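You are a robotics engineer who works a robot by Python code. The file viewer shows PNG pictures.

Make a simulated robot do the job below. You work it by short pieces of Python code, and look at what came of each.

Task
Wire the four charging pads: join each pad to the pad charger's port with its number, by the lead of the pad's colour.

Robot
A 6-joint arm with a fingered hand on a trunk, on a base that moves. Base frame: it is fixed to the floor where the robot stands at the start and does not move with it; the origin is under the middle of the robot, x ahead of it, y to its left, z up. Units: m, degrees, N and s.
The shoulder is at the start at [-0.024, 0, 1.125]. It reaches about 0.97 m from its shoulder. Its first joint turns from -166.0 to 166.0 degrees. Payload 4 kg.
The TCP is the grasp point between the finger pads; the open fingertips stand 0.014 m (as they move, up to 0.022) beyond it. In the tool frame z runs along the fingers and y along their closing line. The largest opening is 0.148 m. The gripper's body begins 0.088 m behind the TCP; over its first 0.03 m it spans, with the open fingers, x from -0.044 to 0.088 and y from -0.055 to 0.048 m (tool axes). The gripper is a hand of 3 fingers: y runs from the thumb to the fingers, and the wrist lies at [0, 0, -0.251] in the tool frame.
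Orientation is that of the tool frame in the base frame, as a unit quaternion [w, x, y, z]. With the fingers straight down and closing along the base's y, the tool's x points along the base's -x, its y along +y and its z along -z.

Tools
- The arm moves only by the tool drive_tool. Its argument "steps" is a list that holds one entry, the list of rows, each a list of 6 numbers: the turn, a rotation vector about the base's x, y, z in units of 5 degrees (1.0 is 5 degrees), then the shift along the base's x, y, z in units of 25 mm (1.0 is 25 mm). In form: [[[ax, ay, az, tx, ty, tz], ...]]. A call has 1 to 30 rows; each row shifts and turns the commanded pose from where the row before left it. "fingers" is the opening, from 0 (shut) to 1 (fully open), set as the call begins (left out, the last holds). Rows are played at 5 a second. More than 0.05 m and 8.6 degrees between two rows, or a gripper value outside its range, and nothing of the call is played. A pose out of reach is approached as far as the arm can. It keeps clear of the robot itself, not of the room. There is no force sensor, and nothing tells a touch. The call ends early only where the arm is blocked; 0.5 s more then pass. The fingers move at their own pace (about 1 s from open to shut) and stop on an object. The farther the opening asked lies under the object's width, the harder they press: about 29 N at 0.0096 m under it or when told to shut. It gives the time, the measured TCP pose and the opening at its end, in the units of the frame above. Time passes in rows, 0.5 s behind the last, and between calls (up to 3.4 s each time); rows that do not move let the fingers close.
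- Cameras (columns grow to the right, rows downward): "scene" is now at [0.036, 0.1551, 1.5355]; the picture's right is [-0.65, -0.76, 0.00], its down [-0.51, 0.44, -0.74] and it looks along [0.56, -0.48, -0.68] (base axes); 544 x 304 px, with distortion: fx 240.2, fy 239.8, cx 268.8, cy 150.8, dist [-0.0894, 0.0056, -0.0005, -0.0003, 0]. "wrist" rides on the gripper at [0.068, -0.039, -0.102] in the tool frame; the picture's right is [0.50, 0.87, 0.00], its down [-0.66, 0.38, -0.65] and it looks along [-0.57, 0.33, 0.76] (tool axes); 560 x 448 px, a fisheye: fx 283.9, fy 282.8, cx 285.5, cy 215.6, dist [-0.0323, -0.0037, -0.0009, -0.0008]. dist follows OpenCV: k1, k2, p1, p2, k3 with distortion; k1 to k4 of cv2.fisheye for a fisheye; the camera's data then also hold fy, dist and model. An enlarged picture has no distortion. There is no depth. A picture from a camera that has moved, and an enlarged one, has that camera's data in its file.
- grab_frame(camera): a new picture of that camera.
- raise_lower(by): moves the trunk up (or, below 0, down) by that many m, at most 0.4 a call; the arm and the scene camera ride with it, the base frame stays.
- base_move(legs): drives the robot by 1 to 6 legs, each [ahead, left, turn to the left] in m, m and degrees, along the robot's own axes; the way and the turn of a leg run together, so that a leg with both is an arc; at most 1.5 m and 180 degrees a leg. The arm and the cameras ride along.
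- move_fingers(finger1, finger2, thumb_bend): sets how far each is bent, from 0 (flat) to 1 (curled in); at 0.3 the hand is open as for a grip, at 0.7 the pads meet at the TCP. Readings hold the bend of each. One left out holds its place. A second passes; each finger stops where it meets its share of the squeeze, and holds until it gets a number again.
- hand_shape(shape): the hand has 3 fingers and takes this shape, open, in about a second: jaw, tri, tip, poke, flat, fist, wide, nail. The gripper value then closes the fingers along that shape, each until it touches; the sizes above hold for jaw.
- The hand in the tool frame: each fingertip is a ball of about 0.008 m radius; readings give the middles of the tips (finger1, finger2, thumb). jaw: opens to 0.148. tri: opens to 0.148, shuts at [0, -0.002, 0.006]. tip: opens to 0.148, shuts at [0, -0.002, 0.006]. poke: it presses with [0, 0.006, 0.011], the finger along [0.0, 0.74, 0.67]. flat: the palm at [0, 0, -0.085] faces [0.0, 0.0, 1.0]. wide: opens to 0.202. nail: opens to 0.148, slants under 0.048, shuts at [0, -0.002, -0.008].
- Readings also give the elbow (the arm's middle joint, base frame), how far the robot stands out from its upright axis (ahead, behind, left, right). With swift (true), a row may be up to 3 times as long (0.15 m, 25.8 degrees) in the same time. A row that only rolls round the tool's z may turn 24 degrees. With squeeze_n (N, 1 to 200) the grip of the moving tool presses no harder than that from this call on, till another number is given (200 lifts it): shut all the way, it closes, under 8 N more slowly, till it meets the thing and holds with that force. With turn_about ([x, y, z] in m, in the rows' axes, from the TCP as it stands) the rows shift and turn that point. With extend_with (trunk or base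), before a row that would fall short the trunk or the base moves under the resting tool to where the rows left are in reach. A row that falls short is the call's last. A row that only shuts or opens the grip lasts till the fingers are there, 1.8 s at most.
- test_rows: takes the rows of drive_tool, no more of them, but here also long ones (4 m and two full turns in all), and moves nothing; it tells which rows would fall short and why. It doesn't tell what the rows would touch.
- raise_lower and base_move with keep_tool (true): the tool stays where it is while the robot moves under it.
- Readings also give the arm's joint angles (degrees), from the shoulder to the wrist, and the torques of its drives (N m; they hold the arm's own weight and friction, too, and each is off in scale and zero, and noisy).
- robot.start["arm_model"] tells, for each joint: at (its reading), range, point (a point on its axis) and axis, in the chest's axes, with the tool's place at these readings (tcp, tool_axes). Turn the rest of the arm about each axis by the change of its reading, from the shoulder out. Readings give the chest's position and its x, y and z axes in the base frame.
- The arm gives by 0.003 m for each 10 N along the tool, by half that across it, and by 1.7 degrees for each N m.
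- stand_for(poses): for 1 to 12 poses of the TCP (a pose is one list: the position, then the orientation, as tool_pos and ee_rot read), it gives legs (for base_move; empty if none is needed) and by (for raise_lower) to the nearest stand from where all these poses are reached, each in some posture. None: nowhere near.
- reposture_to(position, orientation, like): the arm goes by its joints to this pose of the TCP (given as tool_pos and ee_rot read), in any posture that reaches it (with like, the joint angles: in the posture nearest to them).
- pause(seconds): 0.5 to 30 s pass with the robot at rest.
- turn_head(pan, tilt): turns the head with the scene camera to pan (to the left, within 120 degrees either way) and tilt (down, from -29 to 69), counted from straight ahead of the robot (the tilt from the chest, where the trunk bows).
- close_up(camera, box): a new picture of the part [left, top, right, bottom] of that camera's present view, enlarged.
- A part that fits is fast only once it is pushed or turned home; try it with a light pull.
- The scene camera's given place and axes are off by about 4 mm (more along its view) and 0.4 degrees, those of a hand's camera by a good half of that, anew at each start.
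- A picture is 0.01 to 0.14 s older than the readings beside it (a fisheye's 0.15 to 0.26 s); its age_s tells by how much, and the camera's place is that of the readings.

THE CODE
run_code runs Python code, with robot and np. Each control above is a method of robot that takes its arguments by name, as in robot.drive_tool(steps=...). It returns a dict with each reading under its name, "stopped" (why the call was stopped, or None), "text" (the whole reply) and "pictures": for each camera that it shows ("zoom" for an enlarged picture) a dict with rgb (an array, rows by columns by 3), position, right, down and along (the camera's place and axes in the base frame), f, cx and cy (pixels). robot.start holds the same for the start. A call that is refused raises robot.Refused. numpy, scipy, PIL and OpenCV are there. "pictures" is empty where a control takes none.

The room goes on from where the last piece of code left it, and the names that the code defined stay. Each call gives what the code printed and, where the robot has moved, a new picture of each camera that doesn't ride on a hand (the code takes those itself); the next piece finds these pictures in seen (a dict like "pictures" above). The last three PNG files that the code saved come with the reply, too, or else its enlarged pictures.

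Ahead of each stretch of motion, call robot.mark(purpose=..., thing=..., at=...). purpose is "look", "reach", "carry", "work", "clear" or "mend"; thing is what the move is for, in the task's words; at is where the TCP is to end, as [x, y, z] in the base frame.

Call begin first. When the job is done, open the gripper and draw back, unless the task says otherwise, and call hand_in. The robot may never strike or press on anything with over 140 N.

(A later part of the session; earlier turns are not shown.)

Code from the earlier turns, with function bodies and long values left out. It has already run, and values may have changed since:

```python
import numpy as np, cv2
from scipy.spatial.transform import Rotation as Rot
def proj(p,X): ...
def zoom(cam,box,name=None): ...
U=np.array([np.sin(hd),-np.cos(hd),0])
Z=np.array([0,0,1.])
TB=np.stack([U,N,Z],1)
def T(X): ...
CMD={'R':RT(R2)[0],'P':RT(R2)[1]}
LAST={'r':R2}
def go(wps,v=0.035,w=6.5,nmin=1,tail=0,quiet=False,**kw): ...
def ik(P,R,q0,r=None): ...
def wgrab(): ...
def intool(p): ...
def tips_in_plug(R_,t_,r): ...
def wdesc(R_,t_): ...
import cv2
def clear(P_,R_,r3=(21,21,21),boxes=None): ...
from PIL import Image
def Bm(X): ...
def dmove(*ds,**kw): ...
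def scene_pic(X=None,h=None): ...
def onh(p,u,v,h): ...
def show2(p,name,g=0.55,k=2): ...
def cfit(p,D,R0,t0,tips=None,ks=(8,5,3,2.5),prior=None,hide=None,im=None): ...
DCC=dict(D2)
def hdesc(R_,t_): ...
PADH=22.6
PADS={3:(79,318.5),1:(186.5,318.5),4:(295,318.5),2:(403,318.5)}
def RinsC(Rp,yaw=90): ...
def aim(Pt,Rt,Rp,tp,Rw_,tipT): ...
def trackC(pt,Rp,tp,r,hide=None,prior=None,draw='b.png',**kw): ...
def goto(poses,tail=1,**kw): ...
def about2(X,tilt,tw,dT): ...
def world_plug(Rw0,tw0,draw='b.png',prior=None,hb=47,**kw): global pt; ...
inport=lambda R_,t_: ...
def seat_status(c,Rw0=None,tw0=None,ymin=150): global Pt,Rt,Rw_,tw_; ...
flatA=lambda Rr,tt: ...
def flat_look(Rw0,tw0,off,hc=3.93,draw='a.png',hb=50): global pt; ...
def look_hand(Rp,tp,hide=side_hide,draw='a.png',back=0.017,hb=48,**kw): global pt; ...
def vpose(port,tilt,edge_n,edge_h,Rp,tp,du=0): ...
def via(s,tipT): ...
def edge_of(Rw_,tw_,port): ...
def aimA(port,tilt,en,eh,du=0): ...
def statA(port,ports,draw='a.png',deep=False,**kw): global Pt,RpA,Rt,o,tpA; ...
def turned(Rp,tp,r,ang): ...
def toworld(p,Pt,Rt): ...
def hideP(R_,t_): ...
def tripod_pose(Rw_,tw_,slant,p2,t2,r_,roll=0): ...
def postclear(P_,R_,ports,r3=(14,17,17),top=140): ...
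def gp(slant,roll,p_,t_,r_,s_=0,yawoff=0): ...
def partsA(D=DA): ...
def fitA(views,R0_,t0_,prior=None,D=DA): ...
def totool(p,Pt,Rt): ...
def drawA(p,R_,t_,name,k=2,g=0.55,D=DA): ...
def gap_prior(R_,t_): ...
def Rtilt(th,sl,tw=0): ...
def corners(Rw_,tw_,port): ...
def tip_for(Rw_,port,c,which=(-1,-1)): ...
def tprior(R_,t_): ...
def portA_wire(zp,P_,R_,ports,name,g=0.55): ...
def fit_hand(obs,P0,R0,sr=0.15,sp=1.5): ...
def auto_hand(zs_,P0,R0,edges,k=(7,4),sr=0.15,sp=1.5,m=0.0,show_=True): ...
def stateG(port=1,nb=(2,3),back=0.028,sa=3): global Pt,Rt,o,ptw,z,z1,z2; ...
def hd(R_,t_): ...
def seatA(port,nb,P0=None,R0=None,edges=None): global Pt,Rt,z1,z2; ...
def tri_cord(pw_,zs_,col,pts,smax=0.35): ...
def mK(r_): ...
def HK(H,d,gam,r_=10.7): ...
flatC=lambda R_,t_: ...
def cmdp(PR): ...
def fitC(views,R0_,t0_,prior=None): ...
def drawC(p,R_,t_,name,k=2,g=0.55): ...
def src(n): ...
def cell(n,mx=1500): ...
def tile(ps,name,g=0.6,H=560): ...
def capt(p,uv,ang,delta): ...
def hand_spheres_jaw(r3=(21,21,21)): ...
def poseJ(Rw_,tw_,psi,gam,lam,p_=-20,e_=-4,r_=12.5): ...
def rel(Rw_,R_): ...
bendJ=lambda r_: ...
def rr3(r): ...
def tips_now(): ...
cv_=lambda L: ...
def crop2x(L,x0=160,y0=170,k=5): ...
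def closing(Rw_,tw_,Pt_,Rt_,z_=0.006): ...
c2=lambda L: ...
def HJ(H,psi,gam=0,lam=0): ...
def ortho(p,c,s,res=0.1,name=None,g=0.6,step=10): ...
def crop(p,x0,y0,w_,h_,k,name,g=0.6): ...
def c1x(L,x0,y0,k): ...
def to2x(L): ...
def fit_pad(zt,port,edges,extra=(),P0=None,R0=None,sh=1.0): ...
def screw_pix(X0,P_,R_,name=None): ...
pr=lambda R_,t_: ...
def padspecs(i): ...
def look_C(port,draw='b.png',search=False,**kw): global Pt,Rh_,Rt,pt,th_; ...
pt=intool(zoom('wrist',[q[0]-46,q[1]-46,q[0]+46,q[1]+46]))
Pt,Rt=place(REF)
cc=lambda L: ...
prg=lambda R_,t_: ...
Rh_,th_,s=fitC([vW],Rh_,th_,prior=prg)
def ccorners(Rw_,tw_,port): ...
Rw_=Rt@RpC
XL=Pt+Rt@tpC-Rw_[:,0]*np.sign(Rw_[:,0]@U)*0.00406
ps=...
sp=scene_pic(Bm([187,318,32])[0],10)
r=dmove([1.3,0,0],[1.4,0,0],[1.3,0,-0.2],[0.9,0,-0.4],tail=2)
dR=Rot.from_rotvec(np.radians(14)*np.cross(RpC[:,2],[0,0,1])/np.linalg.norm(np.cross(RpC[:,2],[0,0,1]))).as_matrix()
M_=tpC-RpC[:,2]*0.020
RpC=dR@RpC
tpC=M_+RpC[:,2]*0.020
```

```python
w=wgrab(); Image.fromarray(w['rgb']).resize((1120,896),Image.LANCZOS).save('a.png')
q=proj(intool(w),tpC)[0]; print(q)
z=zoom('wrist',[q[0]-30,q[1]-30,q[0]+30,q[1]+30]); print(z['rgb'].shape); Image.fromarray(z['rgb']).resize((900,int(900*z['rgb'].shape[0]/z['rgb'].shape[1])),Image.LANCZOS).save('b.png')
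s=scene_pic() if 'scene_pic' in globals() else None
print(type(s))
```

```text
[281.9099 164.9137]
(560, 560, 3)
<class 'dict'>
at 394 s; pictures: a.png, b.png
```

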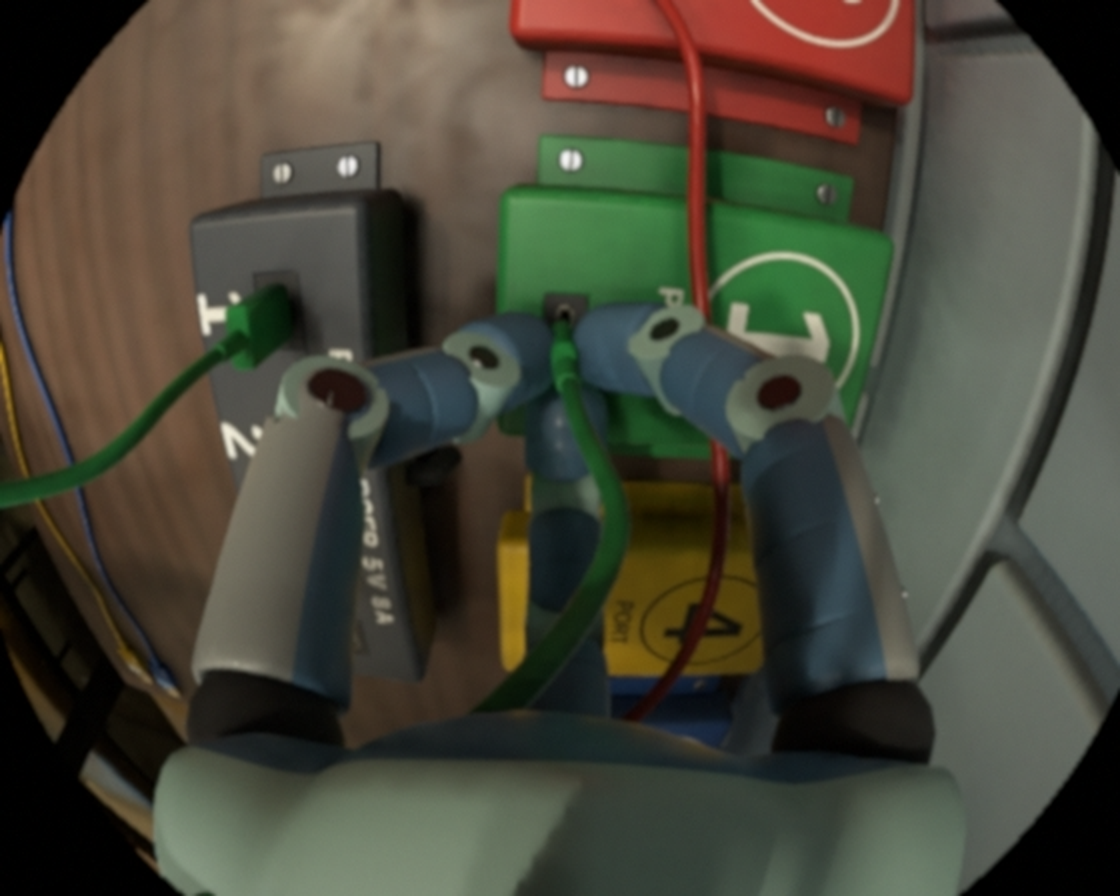

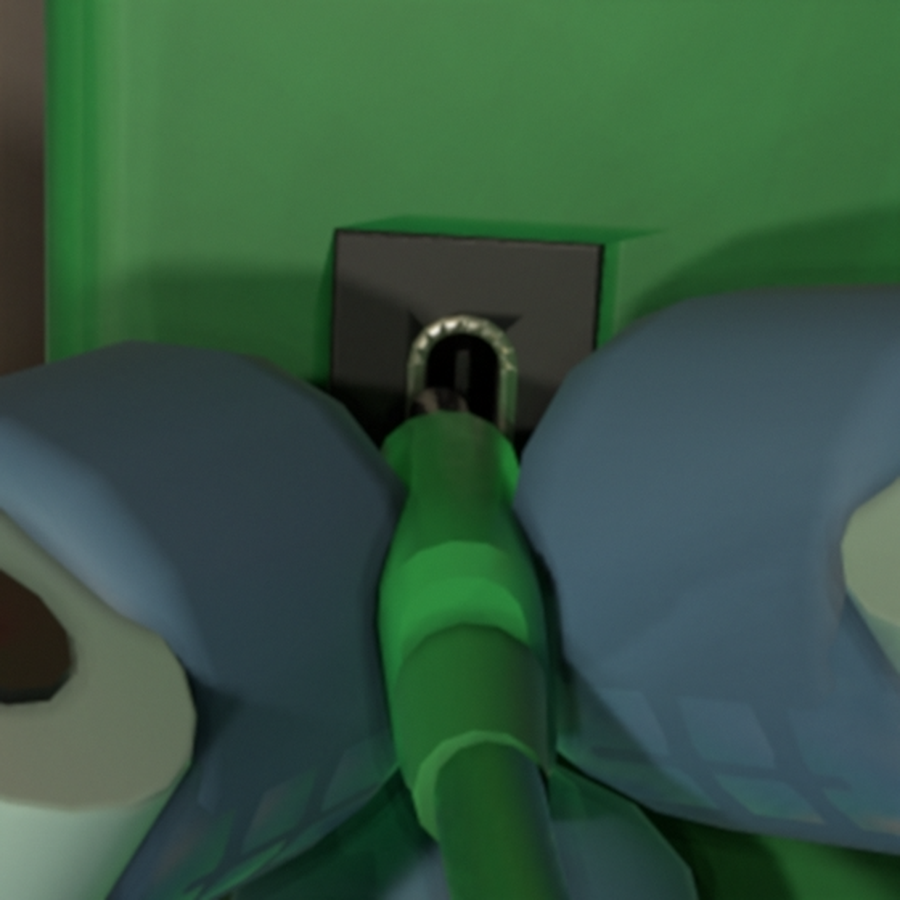

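```python
look_C(1)
cam=toworld(intool(w),Pt,Rt); print('cam',(T(cam['position'])*1000).round(1))
print(hdesc(RpC,tpC)); print(hdesc(Rh_,th_))
zt=intool(z); zw=toworld(zt,Pt,Rt); k=560/900
for nm,q in dict(plateTL=(336,230),plateTR=(603,245),funL=(408,313),funR=(522,316),ringend=(465,317),slotend=(463,335),shell=(440,387),shellL=(411,405),shellR=(468,405),slotL=(427,380),slotR=(498,380)).items():
    print(nm,(T(onh(zw,q[0]*k,q[1]*k,PADH))*1000-np.r_[PADS[1],PADH]).round(2))
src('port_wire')
```

```text
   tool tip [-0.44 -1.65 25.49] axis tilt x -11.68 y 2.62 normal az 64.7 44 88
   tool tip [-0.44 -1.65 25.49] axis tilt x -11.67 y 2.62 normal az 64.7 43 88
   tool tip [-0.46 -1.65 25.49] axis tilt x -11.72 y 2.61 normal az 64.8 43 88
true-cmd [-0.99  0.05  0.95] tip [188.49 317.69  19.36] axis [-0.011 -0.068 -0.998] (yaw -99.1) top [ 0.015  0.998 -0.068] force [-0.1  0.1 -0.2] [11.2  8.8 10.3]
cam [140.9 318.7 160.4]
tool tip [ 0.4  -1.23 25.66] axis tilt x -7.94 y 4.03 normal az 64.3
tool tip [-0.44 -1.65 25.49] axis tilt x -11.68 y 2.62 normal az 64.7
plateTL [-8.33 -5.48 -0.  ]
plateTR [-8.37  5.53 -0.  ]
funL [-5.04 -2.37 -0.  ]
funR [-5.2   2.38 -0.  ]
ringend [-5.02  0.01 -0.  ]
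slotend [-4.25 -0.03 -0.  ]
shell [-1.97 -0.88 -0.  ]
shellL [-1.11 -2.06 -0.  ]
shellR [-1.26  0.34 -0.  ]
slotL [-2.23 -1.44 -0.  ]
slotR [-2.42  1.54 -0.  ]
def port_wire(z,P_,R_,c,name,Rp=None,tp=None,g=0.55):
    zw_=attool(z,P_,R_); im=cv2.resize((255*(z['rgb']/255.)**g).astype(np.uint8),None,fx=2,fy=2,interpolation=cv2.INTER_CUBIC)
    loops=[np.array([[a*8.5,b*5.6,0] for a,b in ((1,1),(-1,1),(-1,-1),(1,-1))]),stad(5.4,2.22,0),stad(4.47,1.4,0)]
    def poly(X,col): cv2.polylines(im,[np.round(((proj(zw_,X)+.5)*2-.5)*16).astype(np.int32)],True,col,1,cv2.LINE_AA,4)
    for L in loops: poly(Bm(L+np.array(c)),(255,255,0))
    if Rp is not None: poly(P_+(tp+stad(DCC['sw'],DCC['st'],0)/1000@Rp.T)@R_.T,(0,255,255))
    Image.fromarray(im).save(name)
at 394 s; pictures: b.png, c.png
```

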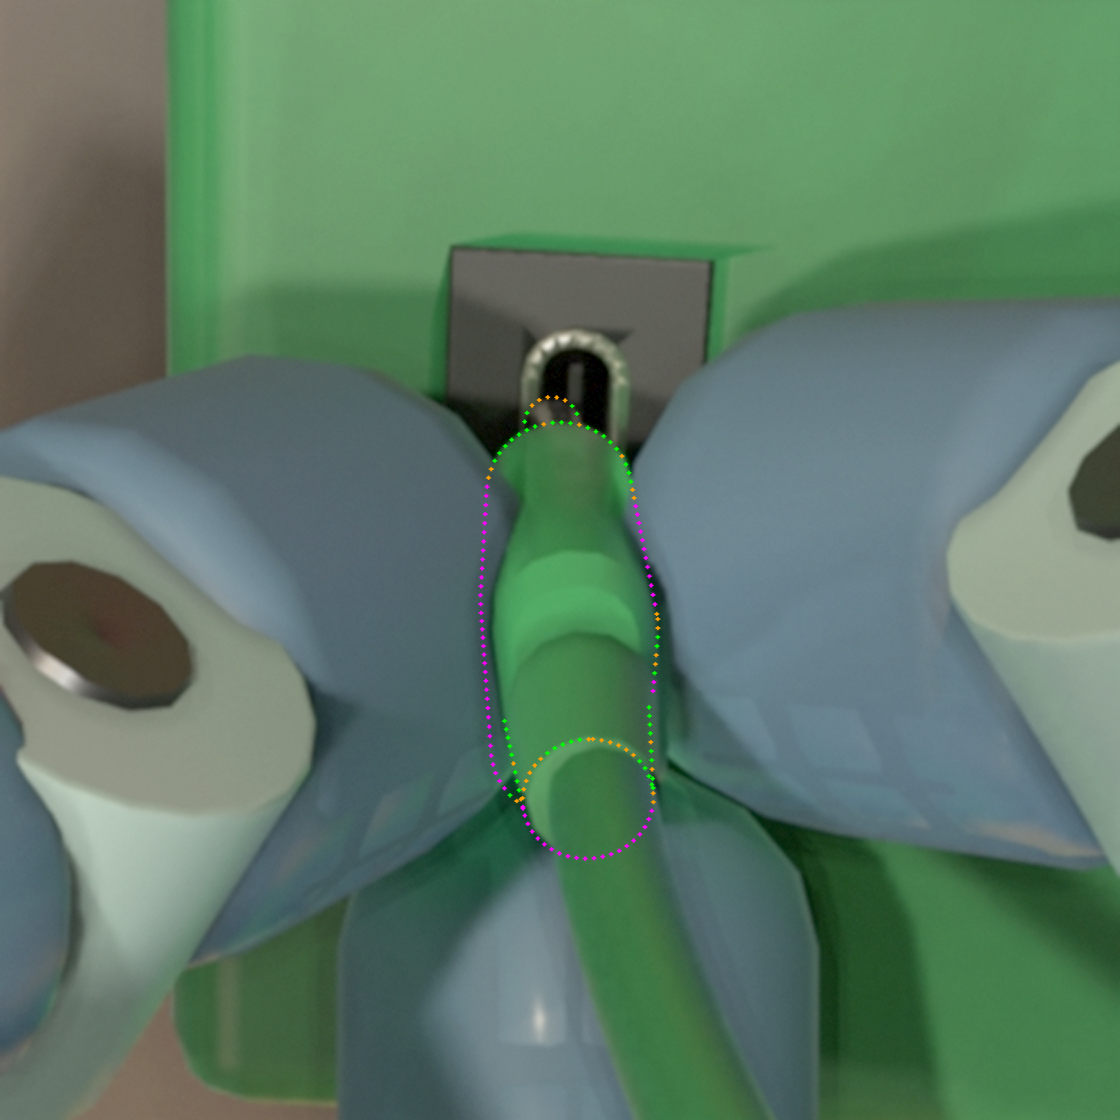

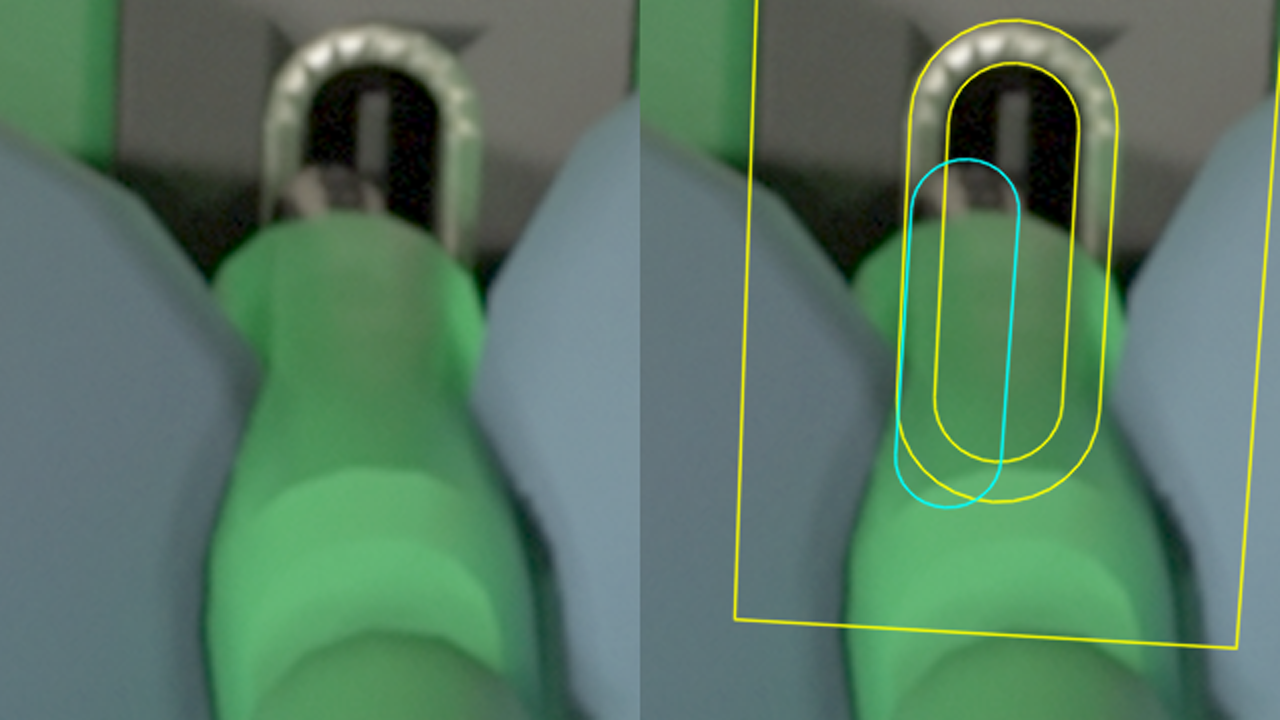

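```python
s=scene_pic(); q=proj(s,Bm([186,318,30]))[0]; zs=zoom('scene',[q[0]-22,q[1]-14,q[0]+22,q[1]+14]); 
im=cv2.resize((255*(zs['rgb']/255.)**0.6).astype(np.uint8),None,fx=2,fy=2,interpolation=cv2.INTER_CUBIC); Image.fromarray(im).save('a.png')
r=LAST['r']; y0=proj(pt,tpC-RpC[:,2]*0.0245)[0,1]+45; hide=lambda q:q[:,1]>y0
oc=np.array(pt['position']); dray=(th_-Rh_[:,2]*0.012-oc); dray/=np.linalg.norm(dray)
for dd in (-8,-6,-4,-2,0,2):
    t0=th_+dray*dd/1000; z0=(t0-Rh_[:,2]*0.02)[2]
    pr=lambda R_,t_:[((t_-R_[:,2]*0.020)[2]-z0)/0.00005,np.degrees(R_[:,0]@Rh_[:,1])/2]
    R1,t1,ob=cfit(pt,DCC,Rh_,t0,r['fingertips'],ks=(4,2.5,2.5),prior=pr,hide=hide)
    print(dd,hdesc(R1,t1),round(ob['score'],1),ob['nvis'],'rms',np.sqrt(np.mean(ob['e'][ob['ok']]**2)).round(2),(T(Pt+Rt@t1)*1000).round(2))
    print(tips_in_plug(R1,t1,r).round(1).tolist())
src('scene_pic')
```

```text
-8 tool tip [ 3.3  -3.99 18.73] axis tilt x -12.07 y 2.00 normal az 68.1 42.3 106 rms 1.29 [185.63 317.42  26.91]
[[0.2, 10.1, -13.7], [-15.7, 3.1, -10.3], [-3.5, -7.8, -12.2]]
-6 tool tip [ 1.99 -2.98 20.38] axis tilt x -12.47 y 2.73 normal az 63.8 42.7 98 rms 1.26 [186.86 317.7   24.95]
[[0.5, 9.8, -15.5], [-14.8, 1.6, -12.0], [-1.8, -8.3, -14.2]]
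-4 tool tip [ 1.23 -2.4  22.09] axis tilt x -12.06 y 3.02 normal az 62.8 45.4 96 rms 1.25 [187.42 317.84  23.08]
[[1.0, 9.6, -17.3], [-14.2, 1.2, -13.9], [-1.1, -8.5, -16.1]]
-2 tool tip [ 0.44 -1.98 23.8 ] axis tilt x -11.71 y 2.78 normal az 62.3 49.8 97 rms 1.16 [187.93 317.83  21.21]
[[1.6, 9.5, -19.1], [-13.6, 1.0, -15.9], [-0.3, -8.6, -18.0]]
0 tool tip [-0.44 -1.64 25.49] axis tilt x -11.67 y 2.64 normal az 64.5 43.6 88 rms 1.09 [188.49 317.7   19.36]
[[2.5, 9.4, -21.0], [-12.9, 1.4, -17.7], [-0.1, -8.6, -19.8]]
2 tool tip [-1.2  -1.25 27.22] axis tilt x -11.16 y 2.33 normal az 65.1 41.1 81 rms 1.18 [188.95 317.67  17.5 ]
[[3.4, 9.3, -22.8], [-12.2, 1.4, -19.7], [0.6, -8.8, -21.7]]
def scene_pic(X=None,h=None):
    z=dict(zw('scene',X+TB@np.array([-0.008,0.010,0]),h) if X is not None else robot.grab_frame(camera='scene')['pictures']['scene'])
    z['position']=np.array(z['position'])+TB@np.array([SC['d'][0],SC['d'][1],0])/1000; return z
at 394 s; pictures: a.png
```

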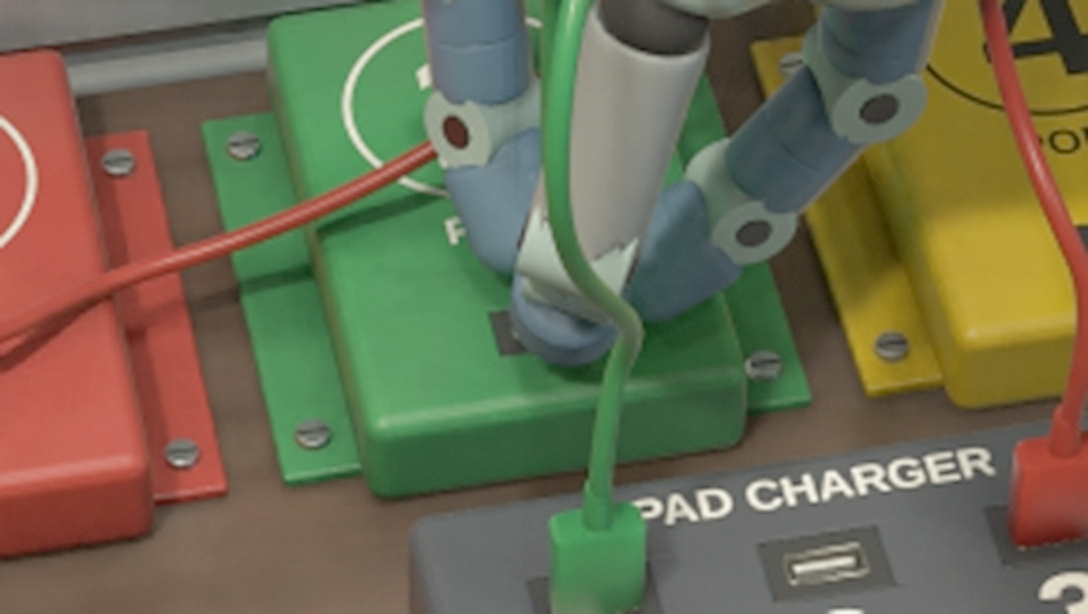

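```python
t0=th_+dray*(-3.5)/1000; z0=(t0-Rh_[:,2]*0.02)[2]
pr=lambda R_,t_:[((t_-R_[:,2]*0.020)[2]-z0)/0.00005,np.degrees(R_[:,0]@Rh_[:,1])/2]
RpC,tpC,ob=cfit(pt,DCC,Rh_,t0,r['fingertips'],ks=(4,2.5,2.5),prior=pr,hide=hide); print(hdesc(RpC,tpC),wdesc(Rt@RpC,Pt+Rt@tpC))
robot.mark(purpose='work',thing='green lead small plug into pad 1',at=[float(x) for x in CMD['P']-Z*0.006])
r=dmove([0,0,2.0],[-1.0,0.4,1.8],[-0.9,0.4,0],tail=2)
look_C(1)
```

```text
tool tip [ 1.02 -2.3  22.51] axis tilt x -12.01 y 2.99 normal az 63.0 tip [187.56 317.83  22.61] axis [-0.003 -0.065 -0.998] (yaw -92.4) top [-0.013  0.998 -0.065]
t 394.9 tcp(T) [193.8649 320.6636  46.4   ] err mm(T) [ 0.5347  0.1119 -0.6146] rot err [-0.1978 -0.1463 -0.3774] stopped None
 bend [0.68, 0.69, 0.69] tips [[0.011, 0.005, 0.0072], [-0.0076, 0.0044, 0.0056], [-0.0005, -0.0098, 0.0064]] 
 q [0.9, 63.6, 0.0, 45.0, 13.7, 65.5, 20.0] tau [1.74, -26.95, 0.23, -6.18, 0.25, -0.2, -0.1]
   tool tip [ 1.17 -2.09 22.48] axis tilt x -12.77 y 2.33 normal az 63.9 51 97
   tool tip [ 1.17 -2.1  22.48] axis tilt x -12.77 y 2.33 normal az 63.9 51 97
   tool tip [ 1.17 -2.1  22.48] axis tilt x -12.77 y 2.33 normal az 63.9 51 97
true-cmd [-0.41  0.35  1.31] tip [186.21 319.18  26.8 ] axis [ 0.004 -0.081 -0.997] (yaw -87.2) top [-0.001  0.997 -0.081] force [-0.  -0.1  0. ] [12.1  8.8  9.8]
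at 395 s; pictures: scene, b.png, c.png
```

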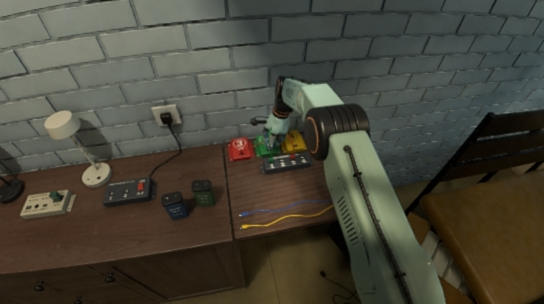

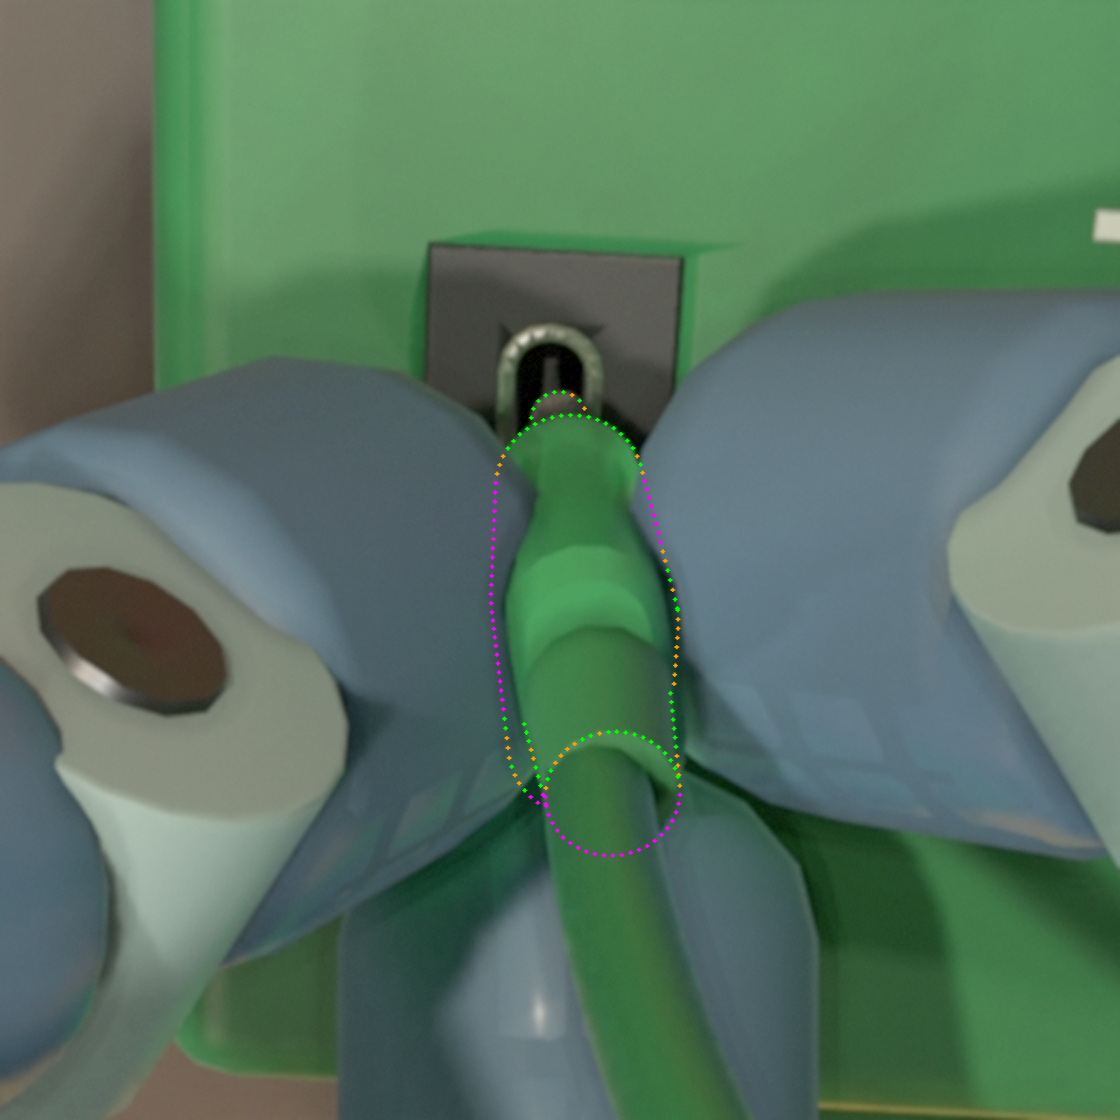

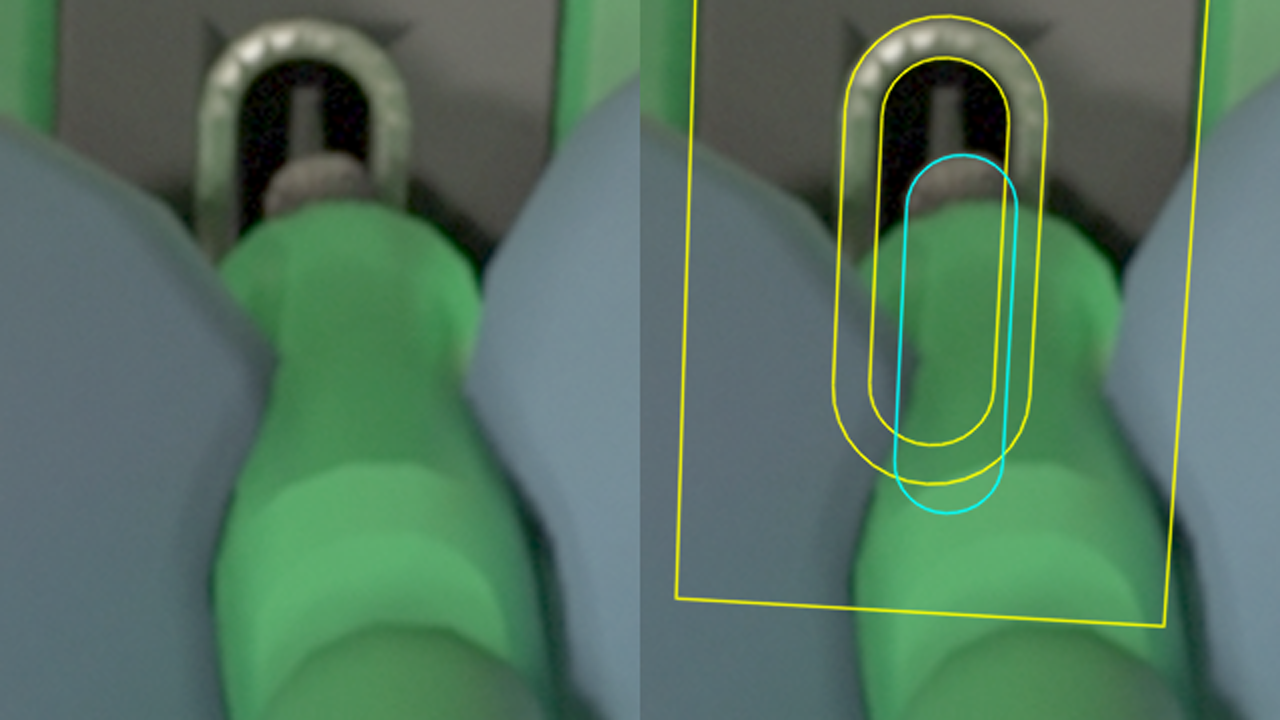

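```python
RpC,tpC=Rh_,th_
Pn,Rn=aim(Pt,Rt,RpC,tpC,RinsC(None),[185.8,318.65,24.2])
print((Pn-CMD['P'])@TB*1000, np.degrees(Rot.from_matrix(Rn@CMD['R'].T).as_rotvec())@TB)
print(ik(Pn,Rn) if 0 else '')
r=go([(Pn,Rn)],v=0.004,w=2.0,nmin=3,tail=2)
look_C(1)
```

```text
[-0.3242 -2.2801 -2.561 ] [ 4.6184  0.2212 -0.0736]

t 396.2 tcp(T) [193.2009 319.4149  44.5   ] err mm(T) [0.195  1.1433 0.0464] rot err [ 0.0276 -0.3447 -0.183 ] stopped None
 bend [0.68, 0.69, 0.69] tips [[0.011, 0.005, 0.0072], [-0.0076, 0.0044, 0.0056], [-0.0005, -0.0098, 0.0064]] 
 q [0.9, 58.7, 0.0, 56.0, 15.5, 54.9, 16.6] tau [1.13, -25.42, 0.34, -6.82, 0.12, -0.07, -0.01]
   tool tip [ 1.14 -2.57 22.38] axis tilt x -12.65 y 0.90 normal az 66.3 52 89
   tool tip [ 1.14 -2.56 22.39] axis tilt x -12.63 y 0.90 normal az 66.3 52 89
   tool tip [ 1.14 -2.56 22.39] axis tilt x -12.63 y 0.91 normal az 66.3 52 89
true-cmd [-1.02  0.19  1.91] tip [185.12 318.15  24.89] axis [-0.009 -0.016 -1.   ] (yaw -119.3) top [ 0.035  0.999 -0.016] force [-0.3  0.1 -0.1] [12.1  8.8  9.8]
at 396 s; pictures: scene, b.png, c.png
```

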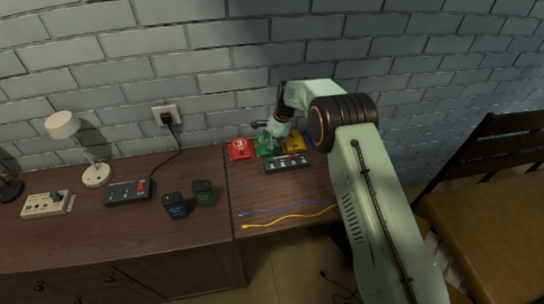

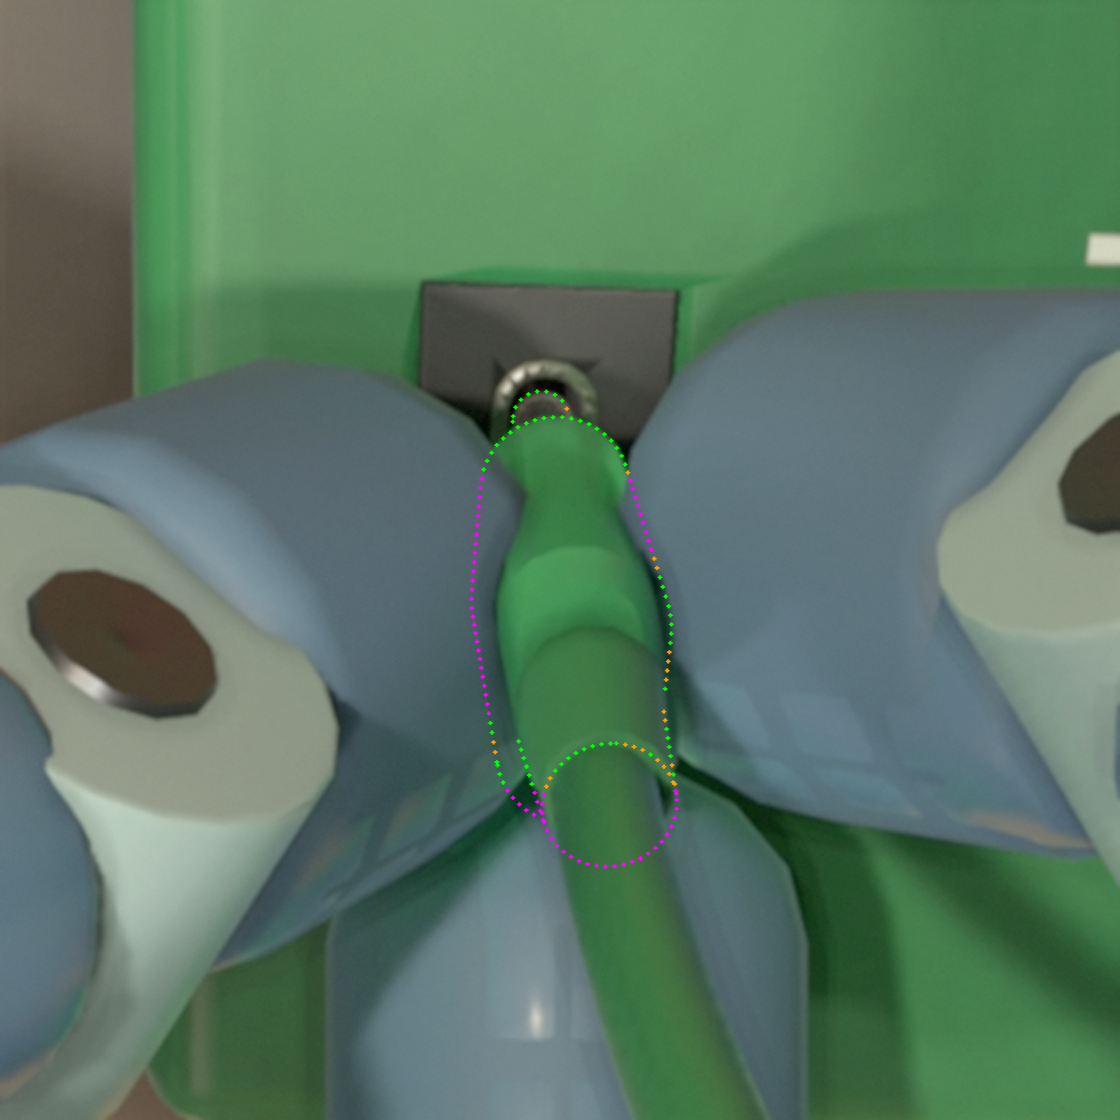

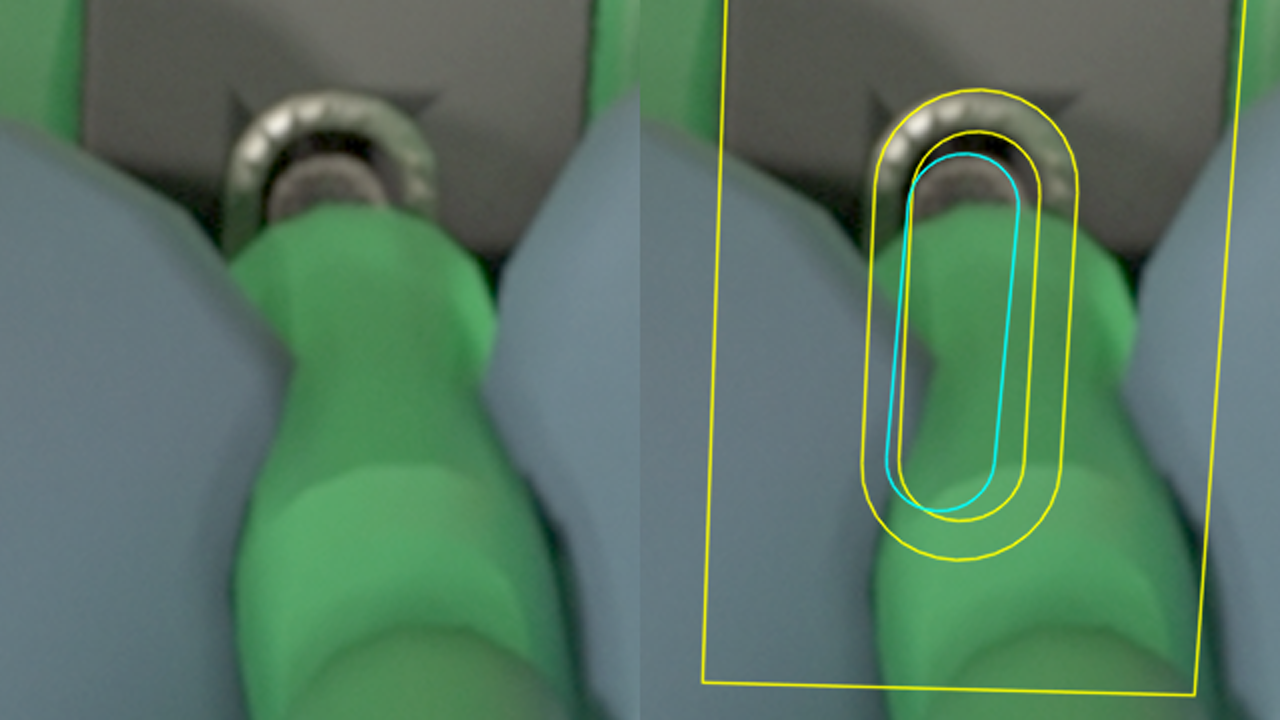

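```python
RpC,tpC=Rh_,th_; TAU0=LAST['r']['joint torques']
r=dmove([0.5,0.4,-1.0],[0,0,-1.3],[0,0,-1.2],[0,0,-1.0],tail=2)
look_C(1)
```

```text
t 397.7 tcp(T) [194.9673 320.4778  40.4   ] err mm(T) [1.4614 1.8062 0.4464] rot err [-0.036  -0.2665 -0.0673] stopped None
 bend [0.7, 0.69, 0.69] tips [[0.0064, 0.0058, 0.0048], [-0.009, 0.0053, 0.0059], [0.0, -0.0118, 0.0073]] 
 q [1.0, 59.3, 0.0, 55.7, 15.6, 54.8, 16.5] tau [1.25, -25.84, -0.12, -6.21, 0.07, -0.27, -0.03]
   tool tip [-1.61 -1.8  21.87] axis tilt x -17.02 y 5.45 normal az 65.4 28 86
   tool tip [-1.6  -1.76 21.87] axis tilt x -16.94 y 5.57 normal az 65.5 28 85
   tool tip [-1.61 -1.8  21.87] axis tilt x -17.01 y 5.49 normal az 65.5 27 85
true-cmd [-0.76  0.04  1.37] tip [188.68 317.82  19.72] axis [ 0.094  0.02  -0.995] (yaw 12.0) top [0.028 0.999 0.023] force [0.6 0.1 1.4] [ 8.6 10.4 11.8]
at 404 s; pictures: scene, b.png, c.png
```

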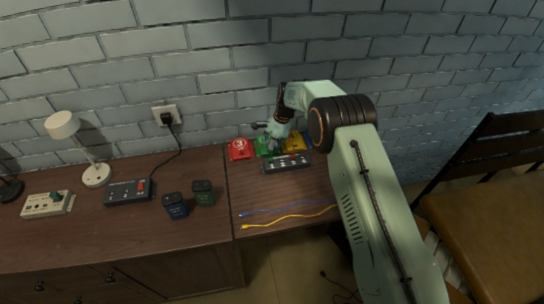

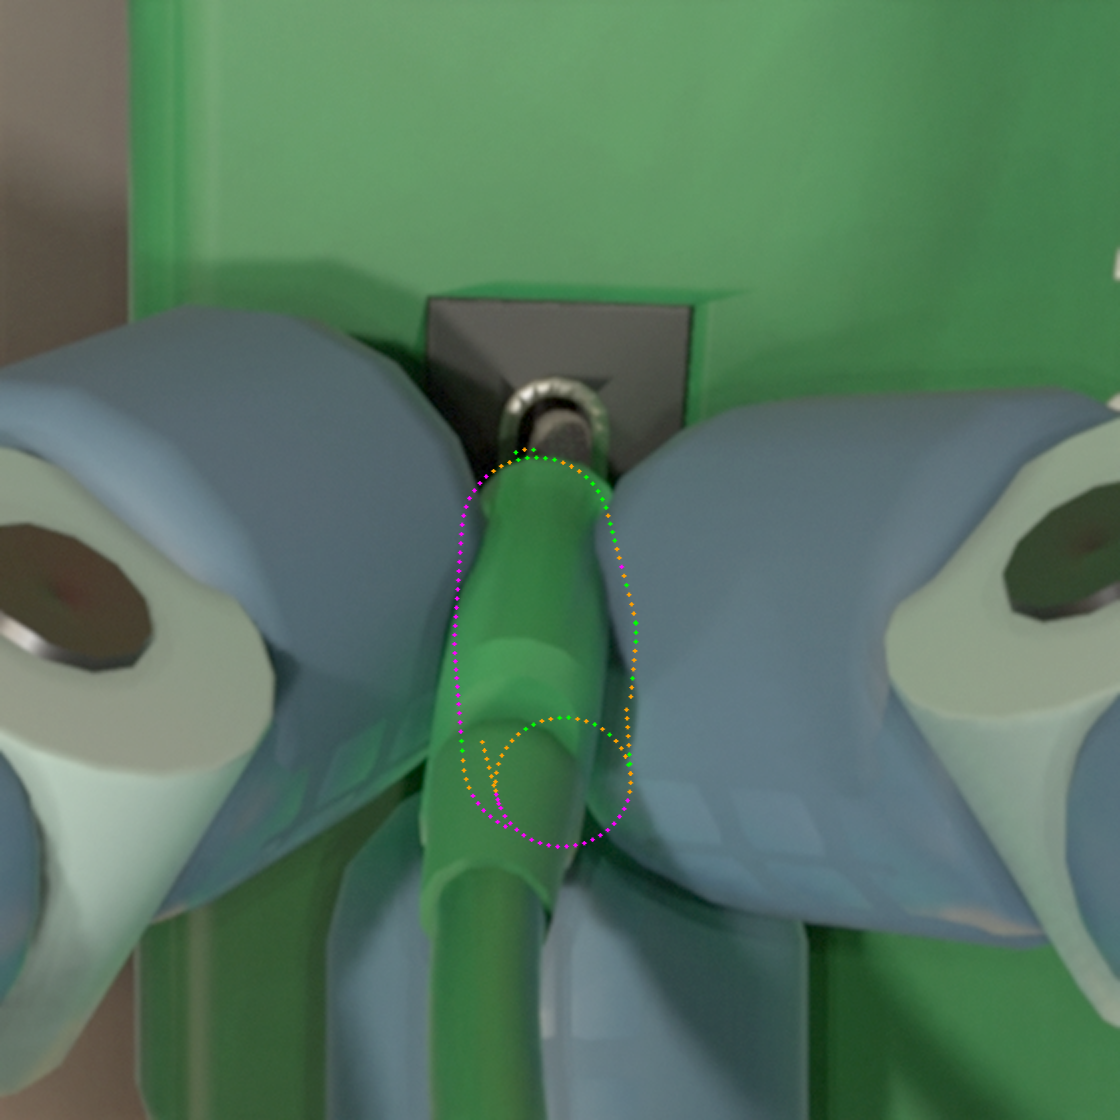

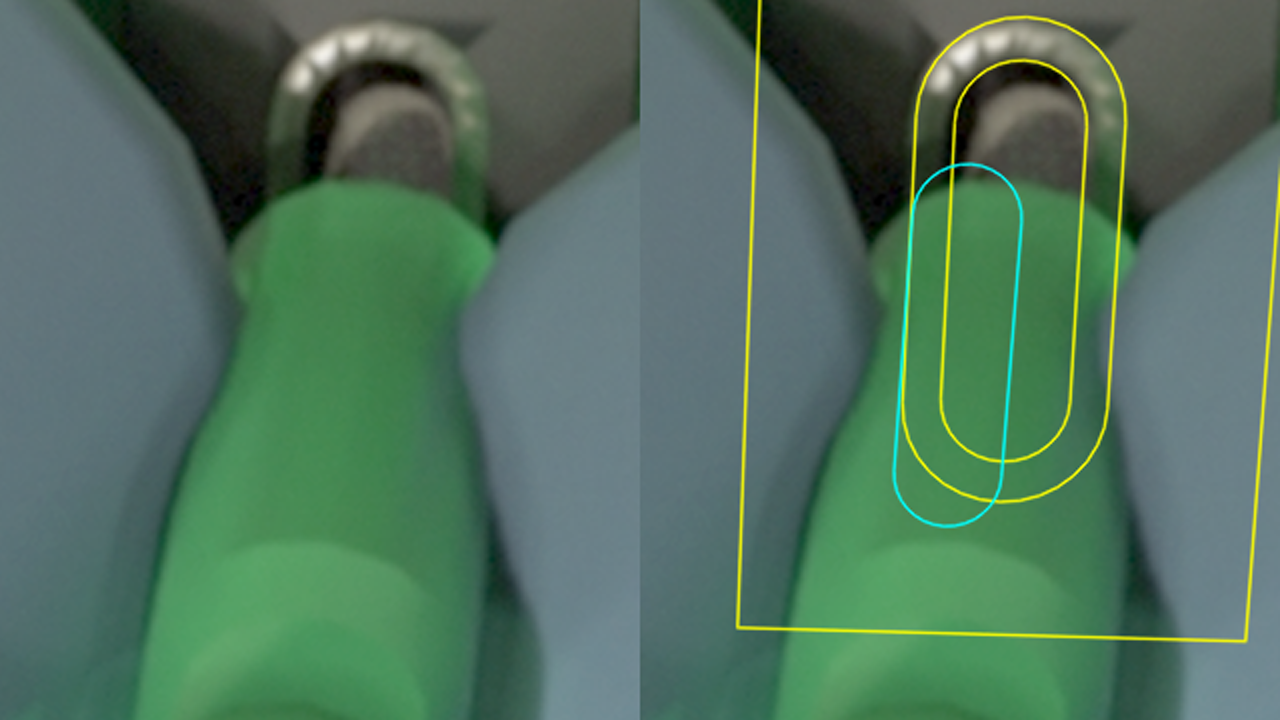

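```python
r=LAST['r']
pr=lambda R_,t_:[((T(Pt+Rt@t_)[2]*1000)-22.0)/0.7,np.degrees((Rt@R_[:,1])@U)/6]
Rw0=Rot.from_rotvec(TB@np.radians([8,7,0])).as_matrix()@RinsC(None); tw0=Bm([185.8,319,22.0])[0]
Rp0=Rt.T@Rw0; tp0=Rt.T@(tw0-Pt)
y0=proj(pt,tp0-Rp0[:,2]*0.0245)[0,1]+65; hide=lambda q:q[:,1]>y0
L=trackC(pt,Rp0,tp0,r,hide,pr,'b.png',sa=(4,5,4),st=(0.4,0.4,0.7),n=4000,keep=6); Rh_,th_=L[0][:2]
print(wdesc(Rt@Rh_,Pt+Rt@th_)); print(tips_in_plug(Rh_,th_,r).round(1).tolist()); print(ccorners(Rt@Rh_,Pt+Rt@th_,1))
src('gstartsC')
```

```text
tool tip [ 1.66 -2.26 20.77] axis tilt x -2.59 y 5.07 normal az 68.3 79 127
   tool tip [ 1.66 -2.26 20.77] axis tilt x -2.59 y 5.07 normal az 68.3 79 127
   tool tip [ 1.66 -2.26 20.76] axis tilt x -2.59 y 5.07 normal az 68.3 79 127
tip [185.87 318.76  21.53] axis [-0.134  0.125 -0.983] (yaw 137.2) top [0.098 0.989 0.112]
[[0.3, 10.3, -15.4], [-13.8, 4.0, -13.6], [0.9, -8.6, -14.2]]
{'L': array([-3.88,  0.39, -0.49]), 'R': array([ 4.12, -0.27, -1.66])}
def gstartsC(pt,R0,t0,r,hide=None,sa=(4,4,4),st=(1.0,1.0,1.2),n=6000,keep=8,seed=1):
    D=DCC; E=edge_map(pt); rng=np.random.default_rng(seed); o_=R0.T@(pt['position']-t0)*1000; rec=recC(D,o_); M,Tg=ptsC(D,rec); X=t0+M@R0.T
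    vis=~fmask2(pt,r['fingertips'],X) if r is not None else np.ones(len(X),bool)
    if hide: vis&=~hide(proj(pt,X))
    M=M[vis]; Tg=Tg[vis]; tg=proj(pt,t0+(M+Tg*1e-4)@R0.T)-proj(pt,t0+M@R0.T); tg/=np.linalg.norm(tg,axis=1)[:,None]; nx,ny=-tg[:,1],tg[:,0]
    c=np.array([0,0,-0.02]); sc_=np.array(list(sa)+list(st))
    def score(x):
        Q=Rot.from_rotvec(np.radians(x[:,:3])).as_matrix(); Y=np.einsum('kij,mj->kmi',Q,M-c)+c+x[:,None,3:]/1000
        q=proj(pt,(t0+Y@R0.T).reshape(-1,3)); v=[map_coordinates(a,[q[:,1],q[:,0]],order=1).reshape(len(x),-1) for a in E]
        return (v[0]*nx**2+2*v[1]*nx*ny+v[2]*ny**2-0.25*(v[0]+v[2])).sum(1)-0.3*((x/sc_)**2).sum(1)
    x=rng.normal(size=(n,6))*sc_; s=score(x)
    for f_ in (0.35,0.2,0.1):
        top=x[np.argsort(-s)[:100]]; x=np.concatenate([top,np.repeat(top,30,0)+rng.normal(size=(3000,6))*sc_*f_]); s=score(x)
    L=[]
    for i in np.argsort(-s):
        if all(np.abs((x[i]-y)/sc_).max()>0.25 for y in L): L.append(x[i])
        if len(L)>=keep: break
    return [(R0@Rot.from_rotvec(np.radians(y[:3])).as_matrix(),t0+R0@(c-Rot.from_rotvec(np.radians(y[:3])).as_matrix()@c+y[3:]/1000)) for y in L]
at 404 s; pictures: b.png
```

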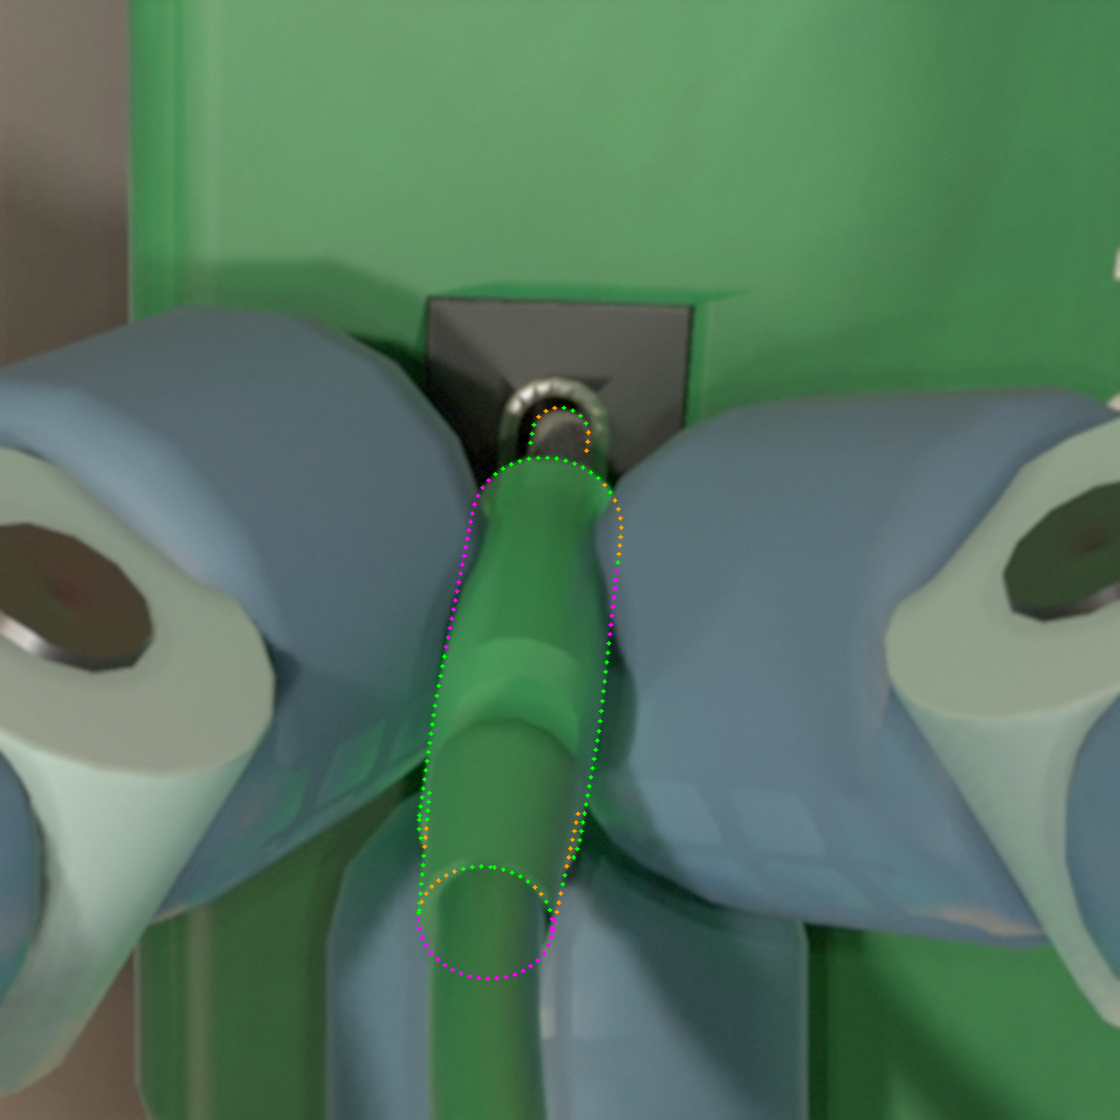

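```python
RpC,tpC=Rh_,th_
Rw_now=Rt@RpC; X=Pt+Rt@tpC
Rgoal=Rot.from_rotvec(np.radians(-1.5)*Z).as_matrix()@RinsC(None)
Pn,Rn=aim(Pt,Rt,RpC,tpC,Rgoal,[185.75,318.7,20.6])
print((Pn-CMD['P'])@TB*1000, np.degrees(Rot.from_matrix(Rn@CMD['R'].T).as_rotvec())@TB, 'z',Rn[:,2]@TB)
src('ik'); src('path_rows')
```

```text
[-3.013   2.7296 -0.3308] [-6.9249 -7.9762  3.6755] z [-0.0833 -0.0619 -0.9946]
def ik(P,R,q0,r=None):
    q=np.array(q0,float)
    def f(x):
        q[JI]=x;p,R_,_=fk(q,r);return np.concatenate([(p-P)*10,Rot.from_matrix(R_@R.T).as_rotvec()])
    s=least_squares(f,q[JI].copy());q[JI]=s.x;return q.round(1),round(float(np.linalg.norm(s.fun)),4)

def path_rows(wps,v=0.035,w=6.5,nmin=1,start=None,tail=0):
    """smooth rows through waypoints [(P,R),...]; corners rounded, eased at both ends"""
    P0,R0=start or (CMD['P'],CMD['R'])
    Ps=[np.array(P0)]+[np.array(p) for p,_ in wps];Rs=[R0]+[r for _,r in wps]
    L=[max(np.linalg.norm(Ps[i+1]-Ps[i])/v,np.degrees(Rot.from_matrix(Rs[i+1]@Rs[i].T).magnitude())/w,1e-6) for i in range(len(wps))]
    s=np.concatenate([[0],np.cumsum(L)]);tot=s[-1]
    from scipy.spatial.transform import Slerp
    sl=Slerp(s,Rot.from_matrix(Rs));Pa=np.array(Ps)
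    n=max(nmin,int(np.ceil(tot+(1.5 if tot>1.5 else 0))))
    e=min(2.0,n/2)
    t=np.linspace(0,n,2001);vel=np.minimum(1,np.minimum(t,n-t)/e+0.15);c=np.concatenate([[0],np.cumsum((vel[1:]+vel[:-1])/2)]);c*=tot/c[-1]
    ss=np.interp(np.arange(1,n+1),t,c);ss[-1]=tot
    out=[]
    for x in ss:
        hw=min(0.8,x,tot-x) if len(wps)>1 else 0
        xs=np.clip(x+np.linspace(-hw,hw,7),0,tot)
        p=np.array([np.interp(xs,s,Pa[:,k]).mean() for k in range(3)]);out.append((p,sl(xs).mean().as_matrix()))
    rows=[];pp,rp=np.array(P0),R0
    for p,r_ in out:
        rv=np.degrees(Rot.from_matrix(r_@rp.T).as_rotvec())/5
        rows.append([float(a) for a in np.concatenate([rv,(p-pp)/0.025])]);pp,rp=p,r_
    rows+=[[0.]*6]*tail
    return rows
at 404 s; pictures: none, as the robot has not moved
```

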